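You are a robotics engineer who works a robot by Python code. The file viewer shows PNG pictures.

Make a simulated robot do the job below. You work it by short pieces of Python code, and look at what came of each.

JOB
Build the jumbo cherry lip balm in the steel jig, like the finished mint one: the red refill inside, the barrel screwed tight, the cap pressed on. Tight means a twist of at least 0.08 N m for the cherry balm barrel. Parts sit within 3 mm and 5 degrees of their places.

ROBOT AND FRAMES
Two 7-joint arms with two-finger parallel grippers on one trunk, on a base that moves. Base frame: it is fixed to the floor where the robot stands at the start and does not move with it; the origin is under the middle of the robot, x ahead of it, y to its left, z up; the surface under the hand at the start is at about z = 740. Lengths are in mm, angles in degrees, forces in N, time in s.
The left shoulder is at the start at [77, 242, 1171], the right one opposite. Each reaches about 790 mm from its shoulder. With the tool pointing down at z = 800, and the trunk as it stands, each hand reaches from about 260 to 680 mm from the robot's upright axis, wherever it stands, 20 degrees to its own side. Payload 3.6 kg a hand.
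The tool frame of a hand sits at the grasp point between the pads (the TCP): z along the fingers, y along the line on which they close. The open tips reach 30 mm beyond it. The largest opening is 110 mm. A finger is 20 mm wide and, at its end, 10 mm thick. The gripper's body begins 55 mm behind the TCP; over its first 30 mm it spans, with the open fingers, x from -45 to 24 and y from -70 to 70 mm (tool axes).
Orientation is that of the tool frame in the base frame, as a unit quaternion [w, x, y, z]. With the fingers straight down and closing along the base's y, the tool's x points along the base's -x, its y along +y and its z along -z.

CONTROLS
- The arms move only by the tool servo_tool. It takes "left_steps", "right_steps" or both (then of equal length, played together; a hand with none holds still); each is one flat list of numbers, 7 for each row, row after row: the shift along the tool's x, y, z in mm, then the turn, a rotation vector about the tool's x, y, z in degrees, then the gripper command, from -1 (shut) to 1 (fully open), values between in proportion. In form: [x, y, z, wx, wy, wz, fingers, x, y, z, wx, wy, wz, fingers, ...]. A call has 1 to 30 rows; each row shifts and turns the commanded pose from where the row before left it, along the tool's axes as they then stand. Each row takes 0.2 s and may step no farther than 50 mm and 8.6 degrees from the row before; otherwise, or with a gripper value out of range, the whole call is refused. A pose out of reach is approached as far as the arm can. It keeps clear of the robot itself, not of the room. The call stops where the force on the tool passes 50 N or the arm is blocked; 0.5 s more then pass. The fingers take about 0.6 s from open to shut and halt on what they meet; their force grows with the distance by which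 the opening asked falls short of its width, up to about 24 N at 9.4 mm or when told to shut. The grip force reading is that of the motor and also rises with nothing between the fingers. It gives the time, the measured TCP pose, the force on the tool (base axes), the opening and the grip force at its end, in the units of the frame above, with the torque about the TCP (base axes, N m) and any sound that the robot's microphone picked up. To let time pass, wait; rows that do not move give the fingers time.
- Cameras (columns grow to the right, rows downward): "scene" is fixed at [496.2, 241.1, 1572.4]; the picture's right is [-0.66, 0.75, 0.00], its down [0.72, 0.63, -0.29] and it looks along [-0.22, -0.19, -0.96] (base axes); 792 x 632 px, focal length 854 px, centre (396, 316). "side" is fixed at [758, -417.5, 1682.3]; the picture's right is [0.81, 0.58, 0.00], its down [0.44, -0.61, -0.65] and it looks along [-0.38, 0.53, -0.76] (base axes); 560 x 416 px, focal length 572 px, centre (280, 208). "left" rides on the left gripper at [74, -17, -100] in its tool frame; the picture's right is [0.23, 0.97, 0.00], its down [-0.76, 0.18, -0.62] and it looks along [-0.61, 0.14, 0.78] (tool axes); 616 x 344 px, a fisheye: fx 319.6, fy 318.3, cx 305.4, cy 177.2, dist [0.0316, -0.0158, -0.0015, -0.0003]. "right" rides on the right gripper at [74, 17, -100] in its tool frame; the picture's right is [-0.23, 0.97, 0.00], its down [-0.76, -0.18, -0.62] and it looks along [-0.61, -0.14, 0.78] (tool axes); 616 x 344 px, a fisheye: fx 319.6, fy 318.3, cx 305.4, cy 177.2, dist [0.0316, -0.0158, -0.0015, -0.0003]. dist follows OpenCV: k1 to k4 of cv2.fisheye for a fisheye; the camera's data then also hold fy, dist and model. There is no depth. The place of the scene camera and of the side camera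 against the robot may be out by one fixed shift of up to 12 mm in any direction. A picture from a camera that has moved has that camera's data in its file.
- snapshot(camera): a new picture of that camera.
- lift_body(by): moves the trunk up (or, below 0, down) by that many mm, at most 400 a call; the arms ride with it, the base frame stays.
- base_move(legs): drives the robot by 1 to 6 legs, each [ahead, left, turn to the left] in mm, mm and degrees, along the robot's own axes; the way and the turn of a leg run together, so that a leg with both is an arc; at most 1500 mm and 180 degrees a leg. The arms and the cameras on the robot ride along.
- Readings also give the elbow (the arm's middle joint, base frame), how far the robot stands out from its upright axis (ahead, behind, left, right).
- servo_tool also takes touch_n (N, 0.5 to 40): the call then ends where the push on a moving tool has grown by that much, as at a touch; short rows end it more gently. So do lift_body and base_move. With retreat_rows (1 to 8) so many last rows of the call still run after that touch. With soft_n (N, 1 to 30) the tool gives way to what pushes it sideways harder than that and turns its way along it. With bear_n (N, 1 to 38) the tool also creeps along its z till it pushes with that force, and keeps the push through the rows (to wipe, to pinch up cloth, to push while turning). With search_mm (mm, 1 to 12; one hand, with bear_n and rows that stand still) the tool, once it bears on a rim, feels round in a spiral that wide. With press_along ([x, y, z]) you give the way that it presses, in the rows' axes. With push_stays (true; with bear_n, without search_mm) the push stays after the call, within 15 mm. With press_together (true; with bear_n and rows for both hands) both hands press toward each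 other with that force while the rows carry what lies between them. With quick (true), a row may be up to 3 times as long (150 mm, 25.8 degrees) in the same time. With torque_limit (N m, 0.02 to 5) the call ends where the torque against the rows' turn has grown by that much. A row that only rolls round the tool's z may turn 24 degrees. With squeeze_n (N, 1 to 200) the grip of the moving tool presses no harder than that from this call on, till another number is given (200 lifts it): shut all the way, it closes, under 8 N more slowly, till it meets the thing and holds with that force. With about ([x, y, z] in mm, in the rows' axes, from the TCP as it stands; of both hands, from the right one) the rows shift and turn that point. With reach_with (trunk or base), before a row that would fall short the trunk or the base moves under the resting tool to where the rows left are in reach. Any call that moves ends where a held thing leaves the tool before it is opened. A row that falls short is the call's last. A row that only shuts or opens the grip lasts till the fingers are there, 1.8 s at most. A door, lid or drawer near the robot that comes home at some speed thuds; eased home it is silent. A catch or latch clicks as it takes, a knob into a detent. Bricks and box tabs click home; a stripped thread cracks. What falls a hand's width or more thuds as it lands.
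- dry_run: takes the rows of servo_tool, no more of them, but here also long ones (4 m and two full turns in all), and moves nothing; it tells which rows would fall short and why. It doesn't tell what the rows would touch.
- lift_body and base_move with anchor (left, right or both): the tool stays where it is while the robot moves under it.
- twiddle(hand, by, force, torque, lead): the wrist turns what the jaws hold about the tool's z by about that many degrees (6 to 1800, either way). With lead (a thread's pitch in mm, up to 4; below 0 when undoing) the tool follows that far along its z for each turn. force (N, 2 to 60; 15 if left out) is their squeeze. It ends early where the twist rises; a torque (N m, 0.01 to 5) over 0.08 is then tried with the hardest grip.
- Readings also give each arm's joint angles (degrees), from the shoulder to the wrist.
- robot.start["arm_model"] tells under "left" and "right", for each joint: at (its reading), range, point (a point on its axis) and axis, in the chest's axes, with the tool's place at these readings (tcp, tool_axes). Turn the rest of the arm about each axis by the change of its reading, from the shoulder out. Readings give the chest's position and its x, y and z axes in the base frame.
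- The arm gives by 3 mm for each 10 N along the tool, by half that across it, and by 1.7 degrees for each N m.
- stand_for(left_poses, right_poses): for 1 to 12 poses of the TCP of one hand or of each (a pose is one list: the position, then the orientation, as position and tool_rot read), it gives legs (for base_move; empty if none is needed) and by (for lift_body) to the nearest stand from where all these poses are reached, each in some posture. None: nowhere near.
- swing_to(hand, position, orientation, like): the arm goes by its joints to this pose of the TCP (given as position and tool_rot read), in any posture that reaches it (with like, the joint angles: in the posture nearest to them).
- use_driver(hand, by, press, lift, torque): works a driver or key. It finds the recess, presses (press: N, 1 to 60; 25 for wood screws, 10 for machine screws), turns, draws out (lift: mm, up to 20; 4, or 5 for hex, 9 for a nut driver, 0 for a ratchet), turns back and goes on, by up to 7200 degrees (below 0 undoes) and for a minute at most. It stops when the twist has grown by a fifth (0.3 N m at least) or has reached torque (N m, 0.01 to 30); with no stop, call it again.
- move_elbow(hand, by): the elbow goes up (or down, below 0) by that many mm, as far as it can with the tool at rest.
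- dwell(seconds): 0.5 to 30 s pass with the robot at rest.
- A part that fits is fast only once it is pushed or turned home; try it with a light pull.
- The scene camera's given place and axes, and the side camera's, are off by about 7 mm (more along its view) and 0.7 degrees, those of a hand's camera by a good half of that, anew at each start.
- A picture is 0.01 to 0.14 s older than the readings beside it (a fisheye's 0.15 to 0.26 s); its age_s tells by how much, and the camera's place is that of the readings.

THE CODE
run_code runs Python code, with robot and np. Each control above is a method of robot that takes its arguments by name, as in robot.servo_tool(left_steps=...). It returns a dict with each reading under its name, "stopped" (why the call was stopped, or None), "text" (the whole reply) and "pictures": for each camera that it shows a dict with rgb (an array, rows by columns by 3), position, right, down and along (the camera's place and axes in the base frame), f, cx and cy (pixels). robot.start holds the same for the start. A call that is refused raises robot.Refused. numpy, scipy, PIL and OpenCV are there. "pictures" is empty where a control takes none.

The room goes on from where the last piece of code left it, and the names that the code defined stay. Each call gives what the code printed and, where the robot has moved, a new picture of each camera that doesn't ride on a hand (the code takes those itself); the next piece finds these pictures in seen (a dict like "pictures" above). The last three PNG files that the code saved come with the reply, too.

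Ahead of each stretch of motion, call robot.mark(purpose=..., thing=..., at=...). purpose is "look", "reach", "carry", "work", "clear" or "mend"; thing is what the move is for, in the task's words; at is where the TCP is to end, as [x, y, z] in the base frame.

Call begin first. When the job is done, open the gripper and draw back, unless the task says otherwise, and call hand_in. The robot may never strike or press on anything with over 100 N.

Request:
begin()

```text
The code runs in /workdir/runs/start0.
clock: 0.0
left_position: [412.5, 340.0, 1031.0]
left_tool_rot: [0.0, -0.001, 1.0, 0.0]
left_force: [0.0, -0.6, -0.2]
left_ft_torque: [0.04, -0.01, -0.01]
left_grip_width: 110.0
left_grasp_force: 0.1
left_joint angles: [-18.2, 125.9, 20.6, 119.9, 135.3, -77.5, 61.8]
left_elbow: [185.7, 486.4, 1328.8]
right_position: [410.5, -26.4, 1048.4]
right_tool_rot: [0.0, 0.0, 1.0, 0.0]
right_force: [0.1, -0.5, 0.8]
right_ft_torque: [-0.01, 0.01, 0.01]
right_grip_width: 109.7
right_grasp_force: 0.1
right_joint angles: [108.4, 18.7, -87.7, 107.5, -117.0, 112.8, -127.8]
right_elbow: [380.4, -316.0, 1219.9]
trunk travel left (down, up): [-287.0, 476.0]
robot x, y, heading: [-2.7, -1.4, -0.0]
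stands out: [470.0, 311.0, 568.0, 367.0]
chest position: [57.8, -0.3, 1174.4]
chest axes: [[0.9872, 0.0, -0.1594], [0.0, 1.0, -0.0001], [0.1594, 0.0001, 0.9872]]
at 0 s; pictures: scene, side
```

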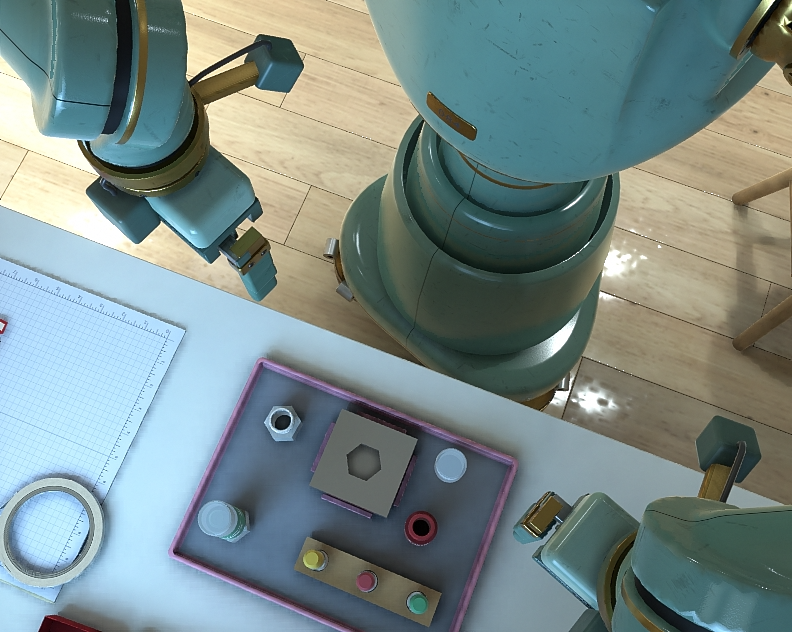

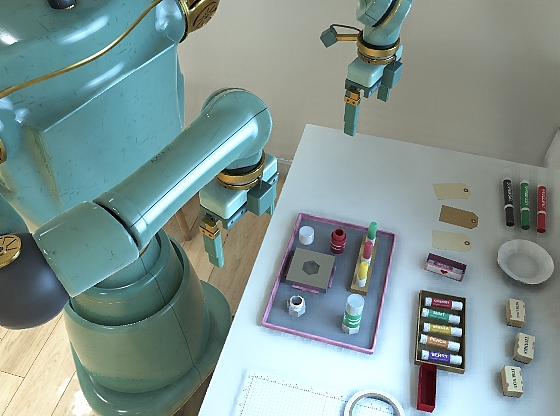

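```python
from PIL import Image
import cv2
print(robot.start.keys())
P={}
for c in ['scene','side','left','right']:
    r=robot.snapshot(camera=c); P[c]=r['pictures'][c]
    print(c,{k:v for k,v in P[c].items() if k!='rgb'})
def crop(p,box,s,name):
    im=Image.fromarray(p['rgb']).crop(box); im=im.resize((im.width*s,im.height*s),Image.LANCZOS); im.save(name)
crop(P['scene'],(160,350,530,632),4,'a.png')
crop(P['side'],(250,200,410,360),7,'b.png')
Image.fromarray(np.vstack([P['left']['rgb'],P['right']['rgb']])).resize((1232,1376)).save('c.png')
print(robot.start['arm_model'])
```

```text
dict_keys(['stopped', 'text', 'clock', 'left_position', 'left_tool_rot', 'left_force', 'left_ft_torque', 'left_grip_width', 'left_grasp_force', 'left_joint angles', 'left_elbow', 'right_position', 'right_tool_rot', 'right_force', 'right_ft_torque', 'right_grip_width', 'right_grasp_force', 'right_joint angles', 'right_elbow', 'trunk travel left (down, up)', 'robot x, y, heading', 'stands out', 'chest position', 'chest axes', 'pictures', 'arm_model'])
scene {'position': array([ 496.2,  241.1, 1572.4]), 'right': array([-0.6632,  0.7484,  0.    ]), 'down': array([ 0.7165,  0.6349, -0.2889]), 'along': array([-0.2162, -0.1916, -0.9574]), 'f': 853.6, 'cx': 396.0, 'cy': 316.0, 'age_s': 0.017}
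side {'position': array([ 758. , -417.5, 1682.3]), 'right': array([0.8119, 0.5838, 0.    ]), 'down': array([ 0.4416, -0.6142, -0.654 ]), 'along': array([-0.3818,  0.531 , -0.7565]), 'f': 571.5, 'cx': 280.0, 'cy': 208.0, 'age_s': 0.026}
left {'position': array([ 338.3,  321. , 1130. ]), 'right': array([-2.287e-01,  9.735e-01, -2.000e-04]), 'down': array([0.7603, 0.1787, 0.6246]), 'along': array([ 0.608 ,  0.1426, -0.781 ]), 'f': 319.6, 'cx': 305.4, 'cy': 177.2, 'fy': 318.3, 'dist': array([ 0.0316, -0.0158, -0.0015, -0.0003]), 'model': 'fisheye', 'age_s': 0.193}
right {'position': array([ 337.1,   -8.1, 1148.4]), 'right': array([ 2.287e-01,  9.734e-01, -8.000e-04]), 'down': array([ 0.7621, -0.1785,  0.6223]), 'along': array([ 0.6057, -0.1429, -0.7827]), 'f': 319.6, 'cx': 305.4, 'cy': 177.2, 'fy': 318.3, 'dist': array([ 0.0316, -0.0158, -0.0015, -0.0003]), 'model': 'fisheye', 'age_s': 0.207}
{'left': {'at': [-18.16, 125.86, 20.58, 119.95, 135.27, -77.46, 61.76], 'range': [[-66.0, 170.0], [-23.0, 147.0], [-147.0, 147.0], [2.0, 144.0], [-164.0, 164.0], [-164.0, 164.0], [-172.0, 172.0]], 'point': [[19.3, 173.5, 0.2], [19.3, 241.5, 0.2], [36.4, 317.4, 52.3], [104.7, 488.4, 173.4], [193.3, 452.1, 159.9], [341.5, 337.9, 101.9], [350.4, 338.0, 47.6]], 'axis': [[0.0, -1.0, -0.0001], [0.9503, 0.0001, -0.3112], [-0.1823, -0.8103, -0.5569], [0.098, 0.5486, -0.8303], [-0.7567, 0.583, 0.2958], [-0.8327, -0.4111, 0.371], [-0.1605, -0.0009, 0.987]], 'slides': [False, False, False, False, False, False, False], 'tcp': [372.0, 338.1, -85.6], 'tool_axes': [[-0.987, -0.0012, -0.1605], [-0.0013, 1.0, 0.0007], [0.1605, 0.0009, -0.987]]}, 'right': {'at': [108.38, 18.68, -87.74, 107.55, -117.04, 112.81, -127.76], 'range': [[-66.0, 170.0], [-23.0, 147.0], [-147.0, 147.0], [2.0, 144.0], [-164.0, 164.0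], [-164.0, 164.0], [-172.0, 172.0]], 'point': [[19.4, -173.8, 0.2], [19.4, -241.9, 0.2], [103.5, -271.9, 28.2], [308.3, -314.2, 97.5], [336.4, -222.7, 111.0], [337.7, -27.1, 119.2], [346.5, -27.1, 64.9]], 'axis': [[0.0, -1.0, -0.0001], [0.3158, 0.0001, -0.9488], [0.8988, -0.3203, 0.2992], [-0.3276, -0.0376, 0.9441], [0.0066, 0.9991, 0.0421], [-0.5964, 0.53, -0.6029], [0.1593, -0.0001, -0.9872]], 'slides': [False, False, False, False, False, False, False], 'tcp': [368.0, -27.1, -68.4], 'tool_axes': [[-0.9872, -0.0004, -0.1593], [-0.0004, 1.0, -0.0002], [0.1593, -0.0001, -0.9872]]}}
at 0 s; pictures: a.png, b.png, c.png
```

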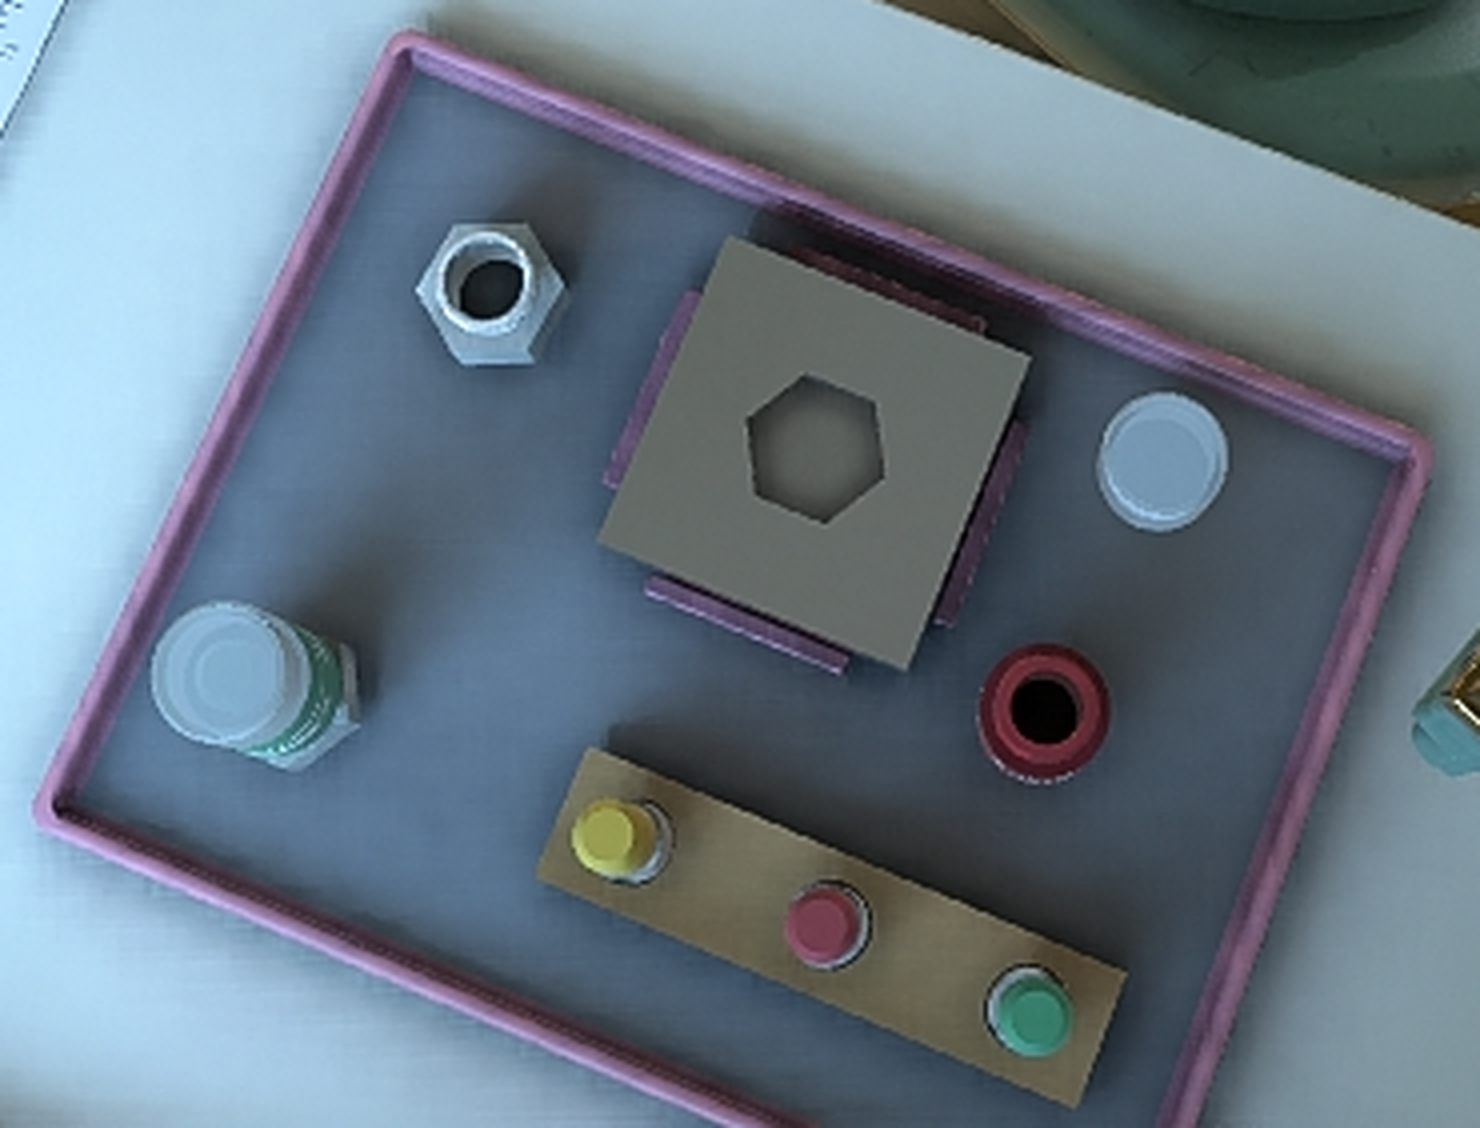

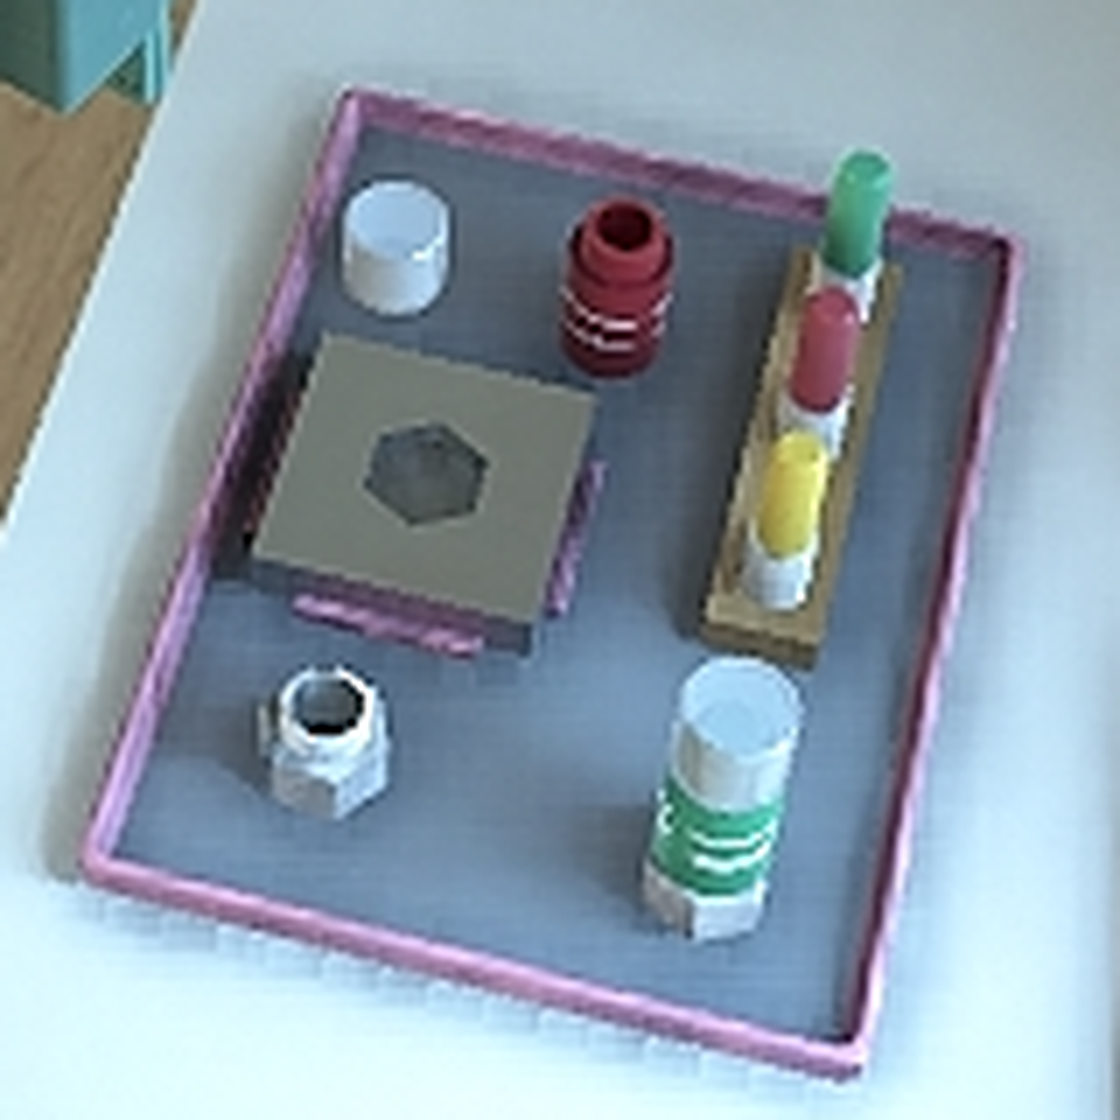

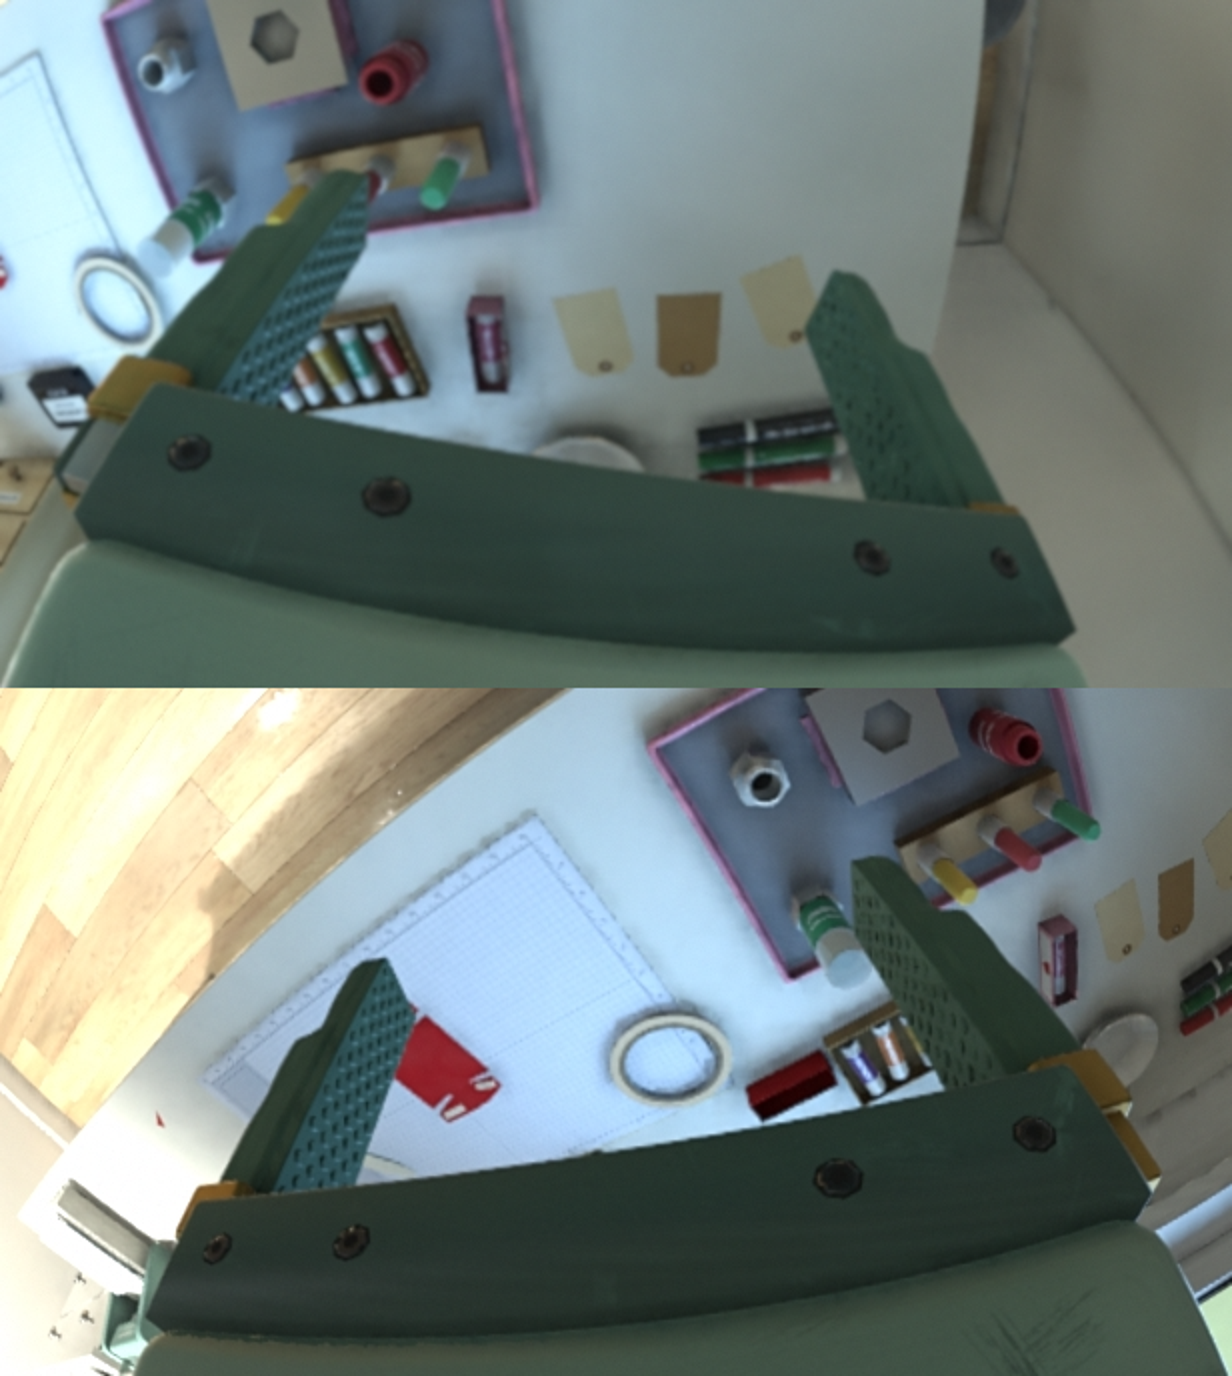

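```python
from scipy.spatial.transform import Rotation as Rot
from scipy.optimize import least_squares
from PIL import ImageDraw
np.set_printoptions(precision=2,suppress=True,linewidth=160)
def camR(p): return np.array([p['right'],p['down'],p['along']],float).T
def proj(p,X):
    X=np.atleast_2d(X).astype(float); c=(X-p['position'])@camR(p)
    if p.get('model')=='fisheye':
        r=np.hypot(c[:,0],c[:,1]); th=np.arctan2(r,c[:,2]); k=p['dist']
        td=th*(1+k[0]*th**2+k[1]*th**4+k[2]*th**6+k[3]*th**8); s=td/np.maximum(r,1e-9)
        return np.c_[p['cx']+p['f']*s*c[:,0],p['cy']+p['fy']*s*c[:,1]]
    return np.c_[p['cx']+p['f']*c[:,0]/c[:,2],p['cy']+p['f']*c[:,1]/c[:,2]]
def ray(p,uv):
    x=(uv[0]-p['cx'])/p['f']; y=(uv[1]-p['cy'])/p.get('fy',p['f'])
    if p.get('model')=='fisheye':
        td=np.hypot(x,y); th=td; k=p['dist']
        for _ in range(20): th=td/(1+k[0]*th**2+k[1]*th**4+k[2]*th**6+k[3]*th**8)
        d=np.array([x/td*np.sin(th),y/td*np.sin(th),np.cos(th)])
    else: d=np.array([x,y,1.])
    d=camR(p)@d; return d/np.linalg.norm(d)
def onz(p,uv,z):
    d=ray(p,uv); return p['position']+d*(z-p['position'][2])/d[2]
def tri(obs):
    A=np.zeros((3,3));b=np.zeros(3)
    for p,uv in obs:
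        d=ray(p,uv);M=np.eye(3)-np.outer(d,d);A+=M;b+=M@p['position']
    X=np.linalg.solve(A,b)
    return X,[np.linalg.norm(np.cross(X-p['position'],ray(p,uv))).round(1) for p,uv in obs]
def zoom(p,box,s,name=None,lines=None,gamma=1.0,grid=10):
    a=p['rgb']
    if gamma!=1: a=(255*(a/255.)**gamma).astype(np.uint8)
    im=Image.fromarray(a).crop(box); im=im.resize((im.width*s,im.height*s),Image.BICUBIC)
    d=ImageDraw.Draw(im)
    if grid:
        for u in range((box[0]//grid+1)*grid,box[2],grid):
            d.line([((u-box[0])*s,0),((u-box[0])*s,8)],fill='yellow'); d.text(((u-box[0])*s+2,8),str(u),fill='yellow')
        for v in range((box[1]//grid+1)*grid,box[3],grid):
            d.line([(0,(v-box[1])*s),(8,(v-box[1])*s)],fill='yellow'); d.text((10,(v-box[1])*s-4),str(v),fill='yellow')
    for L in (lines or []):
        uv=(proj(p,L)-box[:2])*s
        if len(uv)==1: d.ellipse([uv[0,0]-2,uv[0,1]-2,uv[0,0]+2,uv[0,1]+2],fill='lime')
        else: d.line([tuple(q) for q in uv],fill='lime',width=1)
    if name: im.save(name)
    return im
P0=dict(P)
zoom(P['left'],(40,0,290,150),6,'a.png',gamma=.8)
zoom(P['right'],(310,0,570,160),6,'b.png',gamma=.8)
```

```text
at 0 s; pictures: a.png, b.png
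```

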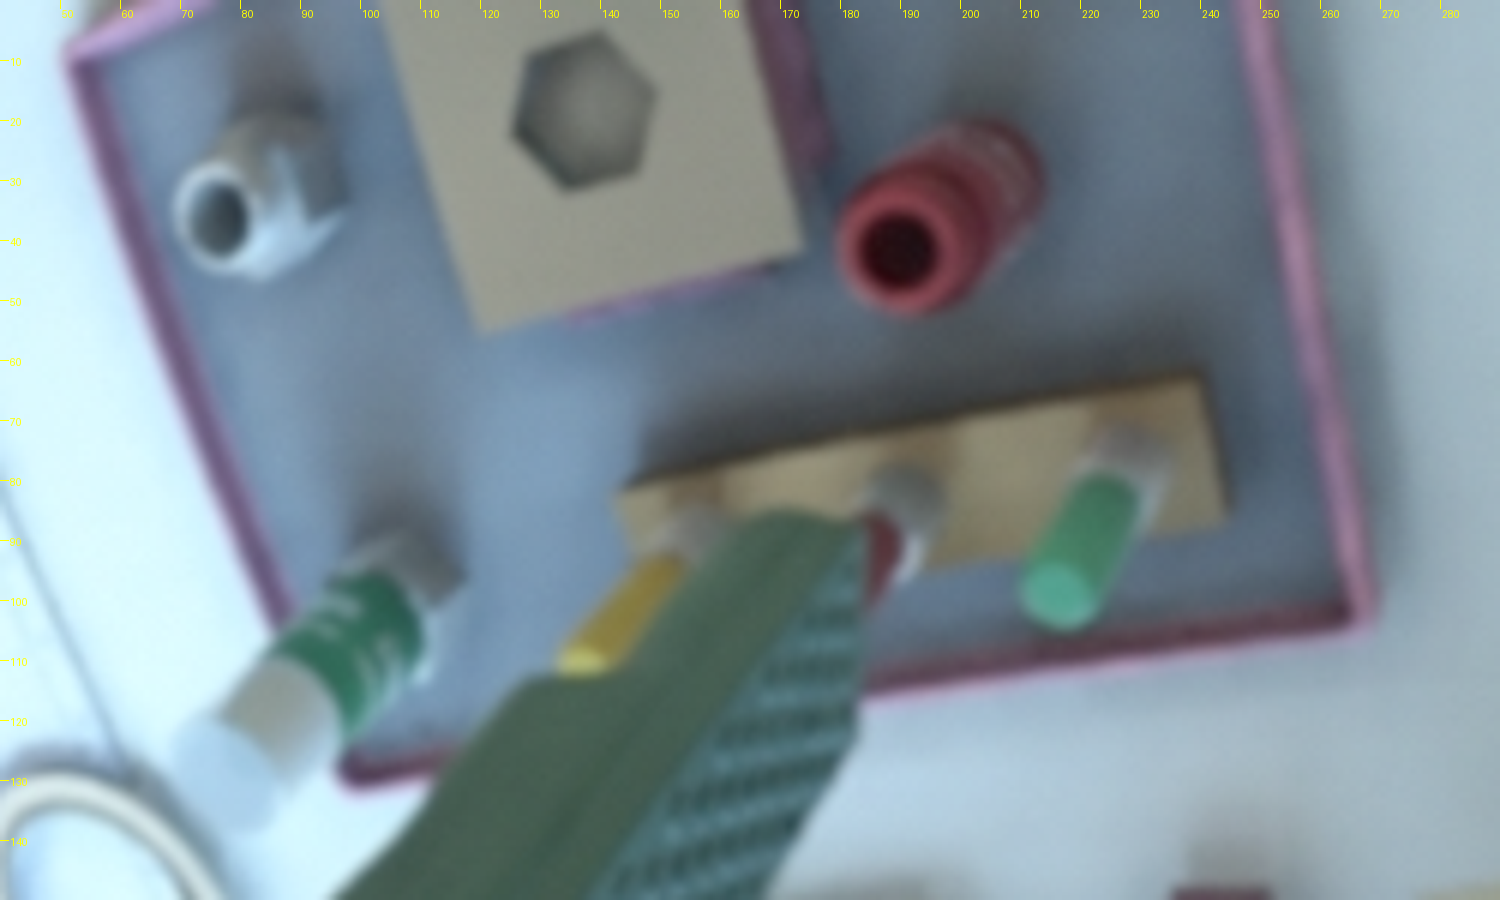

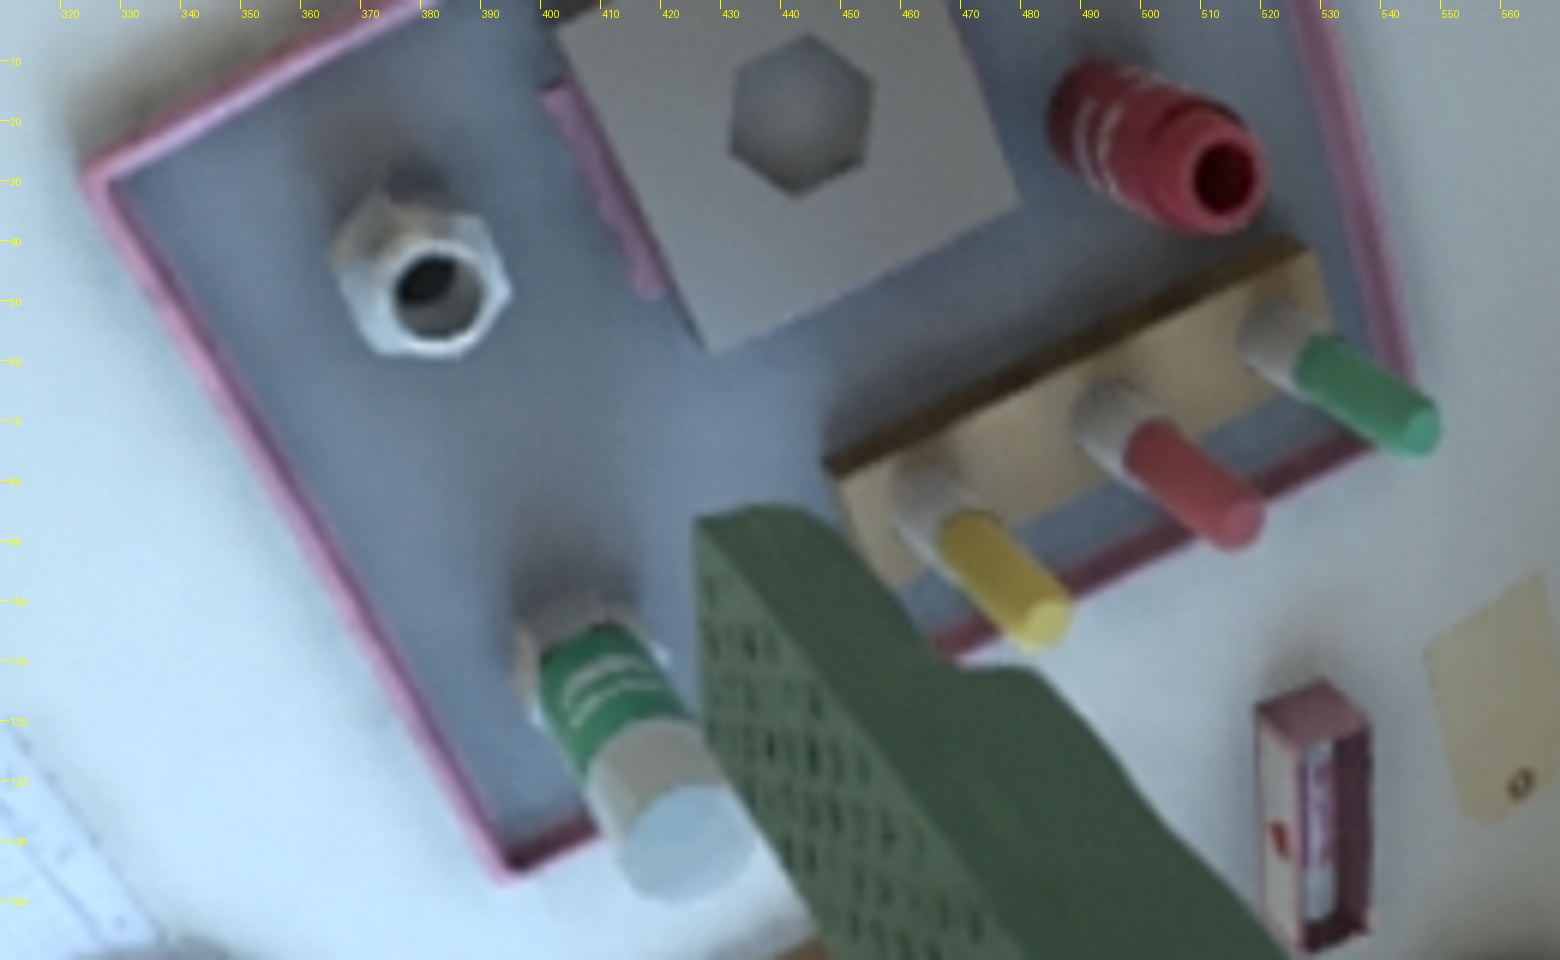

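```python
S=lambda x,y:(160+x/4,350+y/4)
D=lambda x,y:(250+x/7,200+y/7)
L=lambda x,y:(40+x/6,y/6)
R_=lambda x,y:(310+x/6,y/6)
obs={
'jigA':dict(scene=S(730,236),side=D(250,557),right=R_(556,33)),
'jigB':dict(scene=S(1032,357),side=D(326,333)),
'jigC':dict(scene=S(906,669),side=D(597,394),left=L(804,250),right=R_(1021,204)),
'jigD':dict(scene=S(598,540),side=D(533,623),left=L(483,337),right=R_(713,355)),
'hex':dict(scene=S(816,449),side=D(427,474),left=L(584,113),right=R_(801,116)),
'basetop':dict(scene=S(485,279),side=D(329,704),left=L(216,217),right=R_(439,299)),
'barreltop':dict(scene=S(1044,711),side=D(626,227),left=L(897,252),right=R_(1226,177)),
'captop':dict(scene=S(1164,465),side=D(398,219)),
'ytop':dict(scene=S(606,836),side=D(802,450),right=R_(1046,623)),
'rtop':dict(scene=S(821,928),side=D(833,305),right=R_(1241,524)),
'gtop':dict(scene=S(1037,1019),side=D(864,167),left=L(1058,597),right=R_(1422,430)),
'minttop':dict(scene=S(221,674),side=D(741,707),left=L(222,778),right=R_(689,843)),
'trayA':dict(scene=S(406,40),side=D(90,866),left=L(70,57),right=R_(90,177)),
'trayB':dict(scene=S(1424,447),side=D(348,95)),
'trayC':dict(side=D(1018,240),left=L(1372,622)),
'trayD':dict(scene=S(44,817),side=D(860,1056),left=L(346,785),right=R_(505,877)),
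'rackA':dict(scene=S(591,747),side=D(701,622),left=L(614,494),right=R_(832,482)),
'rackB':dict(scene=S(1129,972),side=D(797,247),left=L(1201,377),right=R_(1310,253)),
}
for k,o in obs.items(): print(k,*tri([(P0[c],uv) for c,uv in o.items()]))
cams=['scene','side','left','right']
def adj(p,d):
    q=dict(p); Rm=camR(p); q['position']=p['position']+Rm@d[:3]; Rm=Rm@Rot.from_rotvec(np.radians(d[3:6])).as_matrix()
    q['right'],q['down'],q['along']=Rm.T; return q
keys=list(obs)
def res(x):
    r=[]
    C={c:adj(P0[c],x[6*i:6*i+6]) for i,c in enumerate(cams)}
    for j,k in enumerate(keys):
        X=x[24+3*j:27+3*j]
        for c,uv in obs[k].items(): r+=list((proj(C[c],X)[0]-uv)/(0.5 if 'tray' not in k else 1))
    for i,c in enumerate(cams):
        s=1 if i<2 else .55
        r+=list(x[6*i:6*i+3]/(5*s if i<2 else 2.2))+list(x[6*i+3:6*i+6]/(.4*s))
    Z={k:x[26+3*j] for j,k in enumerate(keys)}
    for g in (['jigA','jigB','jigC','jigD','hex'],['ytop','rtop','gtop'],['trayA','trayB','trayC','trayD'],['rackA','rackB']):
        m=np.mean([Z[k] for k in g]); r+=[(Z[k]-m)/.3 for k in g]
    return np.array(r)
x0=np.r_[np.zeros(24),np.concatenate([tri([(P0[c],uv) for c,uv in obs[k].items()])[0] for k in keys])]
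s=least_squares(res,x0); print(s.cost); print(s.x[:24].reshape(4,6))
PT={k:s.x[24+3*j:27+3*j] for j,k in enumerate(keys)}
for k in keys: print(k,PT[k])
CAL={c:s.x[6*i:6*i+6] for i,c in enumerate(cams)}
print(np.sqrt(np.diag(np.linalg.inv(s.jac.T@s.jac)))[36:42])
zoom(P0['scene'],(255,395,315,450),18,'a.png',grid=5)
zoom(P0['side'],(278,285,318,325),24,'b.png',grid=5)
zoom(P0['scene'],(335,435,395,490),18,'c.png',grid=5)
```

```text
jigA [410.43  96.6  748.92] [np.float64(6.3), np.float64(7.1), np.float64(1.4)]
jigB [383.14 172.25 749.45] [np.float64(6.5), np.float64(6.5)]
jigC [458.74 193.62 761.75] [np.float64(9.7), np.float64(4.2), np.float64(6.3), np.float64(2.0)]
jigD [485.25 119.2  761.45] [np.float64(10.0), np.float64(4.5), np.float64(6.4), np.float64(1.7)]
hex [434.72 143.09 761.04] [np.float64(10.6), np.float64(4.4), np.float64(6.6), np.float64(1.8)]
basetop [458.62  58.73 774.88] [np.float64(10.8), np.float64(4.1), np.float64(7.2), np.float64(1.1)]
barreltop [445.84 224.44 796.84] [np.float64(10.1), np.float64(4.0), np.float64(6.5), np.float64(2.7)]
captop [381.99 212.77 760.06] [np.float64(7.7), np.float64(7.7)]
ytop [531.58 176.05 812.41] [np.float64(4.7), np.float64(5.8), np.float64(1.5)]
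rtop [514.4  223.26 812.75] [np.float64(5.1), np.float64(6.3), np.float64(1.4)]
gtop [496.74 265.21 819.89] [np.float64(8.7), np.float64(4.5), np.float64(5.5), np.float64(2.6)]
minttop [560.07  87.65 832.58] [np.float64(10.3), np.float64(4.1), np.float64(7.3), np.float64(0.9)]
trayA [427.43  -4.26 748.98] [np.float64(11.7), np.float64(4.9), np.float64(7.4), np.float64(2.0)]
trayB [334.6  256.56 741.64] [np.float64(7.6), np.float64(7.6)]
trayC [524.14 315.78 752.34] [np.float64(0.6), np.float64(0.6)]
trayD [617.54  63.72 751.15] [np.float64(10.7), np.float64(3.0), np.float64(8.2), np.float64(0.8)]
rackA [521.14 148.94 756.48] [np.float64(10.5), np.float64(4.6), np.float64(6.5), np.float64(0.8)]
rackB [476.05 276.98 755.8 ] [np.float64(8.4), np.float64(4.0), np.float64(5.9), np.float64(1.8)]
24.38400934785372
[[ -1.04 -10.71  -8.1    0.35  -0.13  -0.07]
 [ -0.91  -2.39   5.75   0.03   0.13   0.1 ]
 [  1.03  -0.14   1.89   0.04   0.07   0.02]
 [ -0.61   0.9    0.71   0.03  -0.06  -0.08]]
jigA [408.66  90.17 765.77]
jigB [381.98 164.44 765.77]
jigC [456.38 190.8  765.8 ]
jigD [482.74 116.67 765.78]
hex [432.52 140.51 765.72]
basetop [456.27  56.44 779.38]
barreltop [443.67 221.56 800.55]
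captop [381.36 205.02 775.2 ]
ytop [527.57 168.99 823.08]
rtop [510.84 215.86 823.03]
gtop [494.2  262.35 823.14]
minttop [557.35  85.42 835.86]
trayA [425.16  -5.98 754.65]
trayB [333.74 248.56 754.68]
trayC [522.75 317.43 754.65]
trayD [614.75  61.56 754.67]
rackA [518.48 146.61 760.47]
rackB [473.08 273.74 760.48]
[1.83 1.76 3.16 1.85 1.79 3.12]
at 0 s; pictures: a.png, b.png, c.png
```

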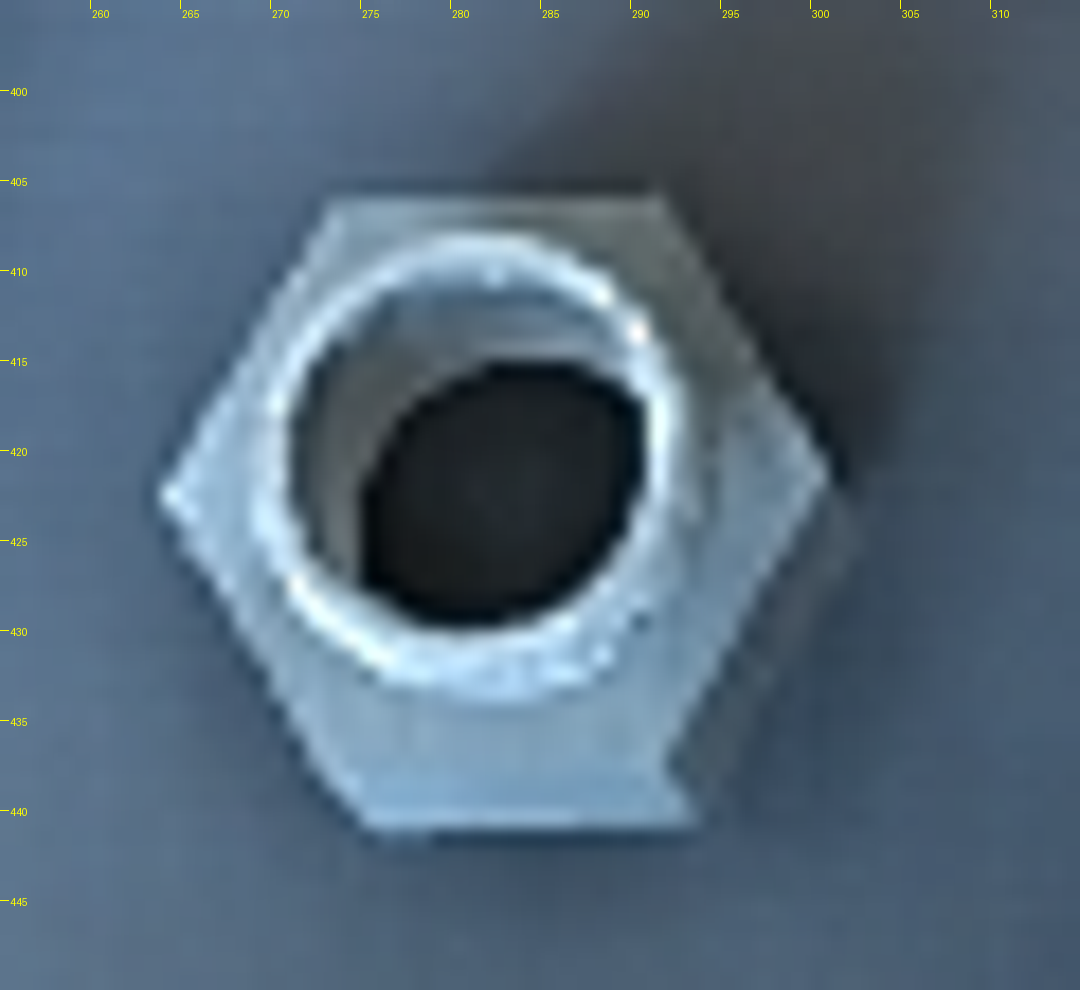

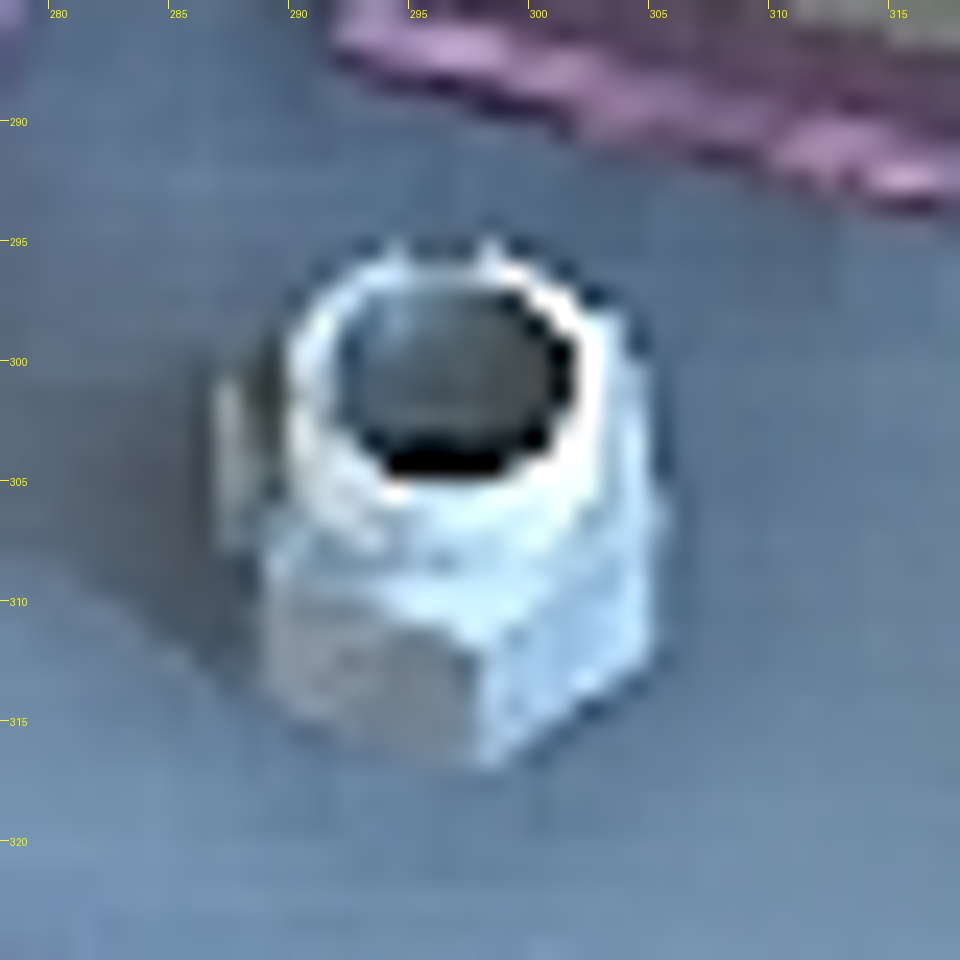

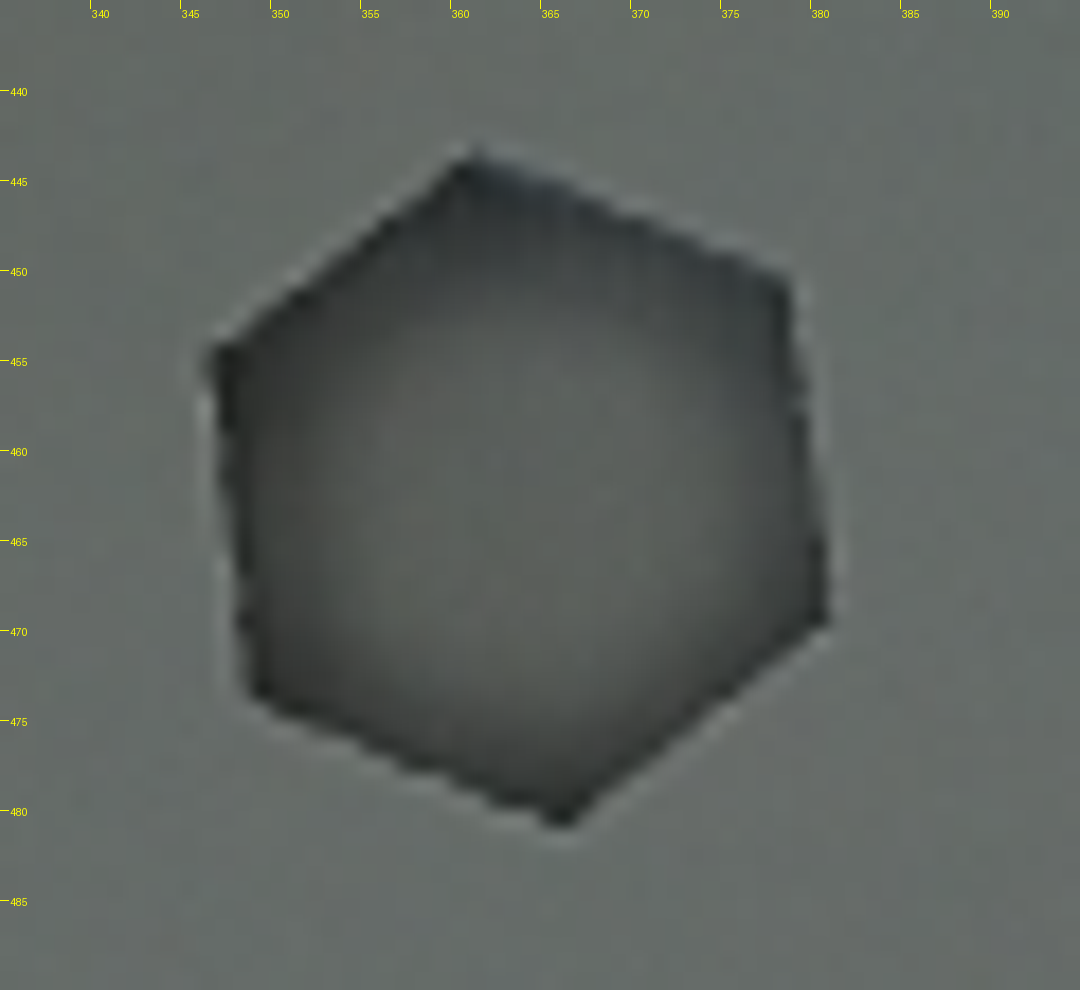

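```python
C0={c:adj(P0[c],CAL[c]) for c in cams}
def hexfit(pts):
    pts=np.array(pts); c=pts.mean(0); d=pts-c
    a=np.degrees(np.angle(np.sum(np.exp(6j*np.arctan2(d[:,1],d[:,0])))))/6
    return c,np.linalg.norm(d,axis=1),a,np.degrees(np.arctan2(d[:,1],d[:,0]))
hp=[(335+x/18,435+y/18) for x,y in [(470,152),(790,279),(832,625),(565,831),(247,695),(211,349)]]
print('pocket',hexfit([onz(C0['scene'],u,765.7) for u in hp]))
bp=[(255+x/18,395+y/18) for x,y in [(333,200),(663,193),(830,477),(663,768),(328,780),(158,495)]]
print('corner', tri([(C0['scene'],bp[5]),(C0['side'],(278+484/24,285+648/24))]))
print('corner', tri([(C0['scene'],bp[0]),(C0['side'],(278+262/24,285+575/24))]))
print('base',hexfit([onz(C0['scene'],u,765) for u in bp]))
def zat(p,uv,xy):
    d=ray(p,uv); t=np.dot(np.array(xy)-p['position'][:2],d[:2])/np.dot(d[:2],d[:2]); return p['position']+t*d
c=onz(C0['scene'],bp[5],765)
print(zat(C0['side'],(278+484/24,285+648/24),c[:2]),zat(C0['side'],(278+484/24,285+775/24),c[:2]))
print('jig foot',zat(C0['side'],D(528,657),PT['jigD'][:2]))
print(np.degrees(np.arctan2(*(PT['jigD']-PT['jigA'])[1::-1])),np.degrees(np.arctan2(*(PT['jigC']-PT['jigB'])[1::-1])),np.degrees(np.arctan2(*(PT['trayD']-PT['trayA'])[1::-1])))
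def circ(c,r,z,n=48,a0=0):
    a=np.radians(a0)+np.linspace(0,2*np.pi,n+1); return np.c_[c[0]+r*np.cos(a),c[1]+r*np.sin(a),np.full(n+1,z)]
lines=[circ(PT['basetop'],11.5,779.4),circ(PT['basetop'],9.6,779.4),circ(PT['barreltop'],12,800.5),circ(PT['barreltop'],8,800.5),circ(PT['barreltop'],15,790),circ(PT['barreltop'],15,748),circ(PT['captop'],15,775),circ(PT['captop'],15,748),
circ(PT['rtop'],7.5,821),circ(PT['rtop'],9,780),circ(PT['rtop'],9,760.5),circ(PT['minttop'],15,835.8),circ(PT['minttop'],15,808),circ(PT['minttop'],15,765)]
zoom(C0['side'],(280,215,390,340),10,'a.png',lines)
zoom(C0['right'],(350,0,570,160),7,'b.png',lines,gamma=.7)
zoom(C0['scene'],(330,435,480,625),7,'c.png',lines,gamma=.7)
```

```text
pocket (array([432.58, 140.21, 765.7 ]), array([17.97, 18.01, 18.09, 18.14, 17.9 , 17.97]), np.float64(-10.88467566803333), array([-129.35,  169.28,  108.12,   49.91,  -10.96,  -72.31]))
corner (array([468.77,  43.33, 769.37]), [np.float64(0.0), np.float64(0.0)])
corner (array([451.13,  39.07, 768.67]), [np.float64(0.1), np.float64(0.1)])
base (array([456.18,  55.46, 765.  ]), array([18.11, 17.95, 17.93, 17.99, 17.96, 18.13]), np.float64(13.426119869790561), array([-107.08, -166.28,  132.91,   73.61,   13.97,  -46.56]))
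[469.22  42.65 770.73] [469.61  42.9  751.93]
jig foot [482.33 116.46 748.92]
19.680145497328297 19.50723112754553 19.60835740013792
at 0 s; pictures: a.png, b.png, c.png
```

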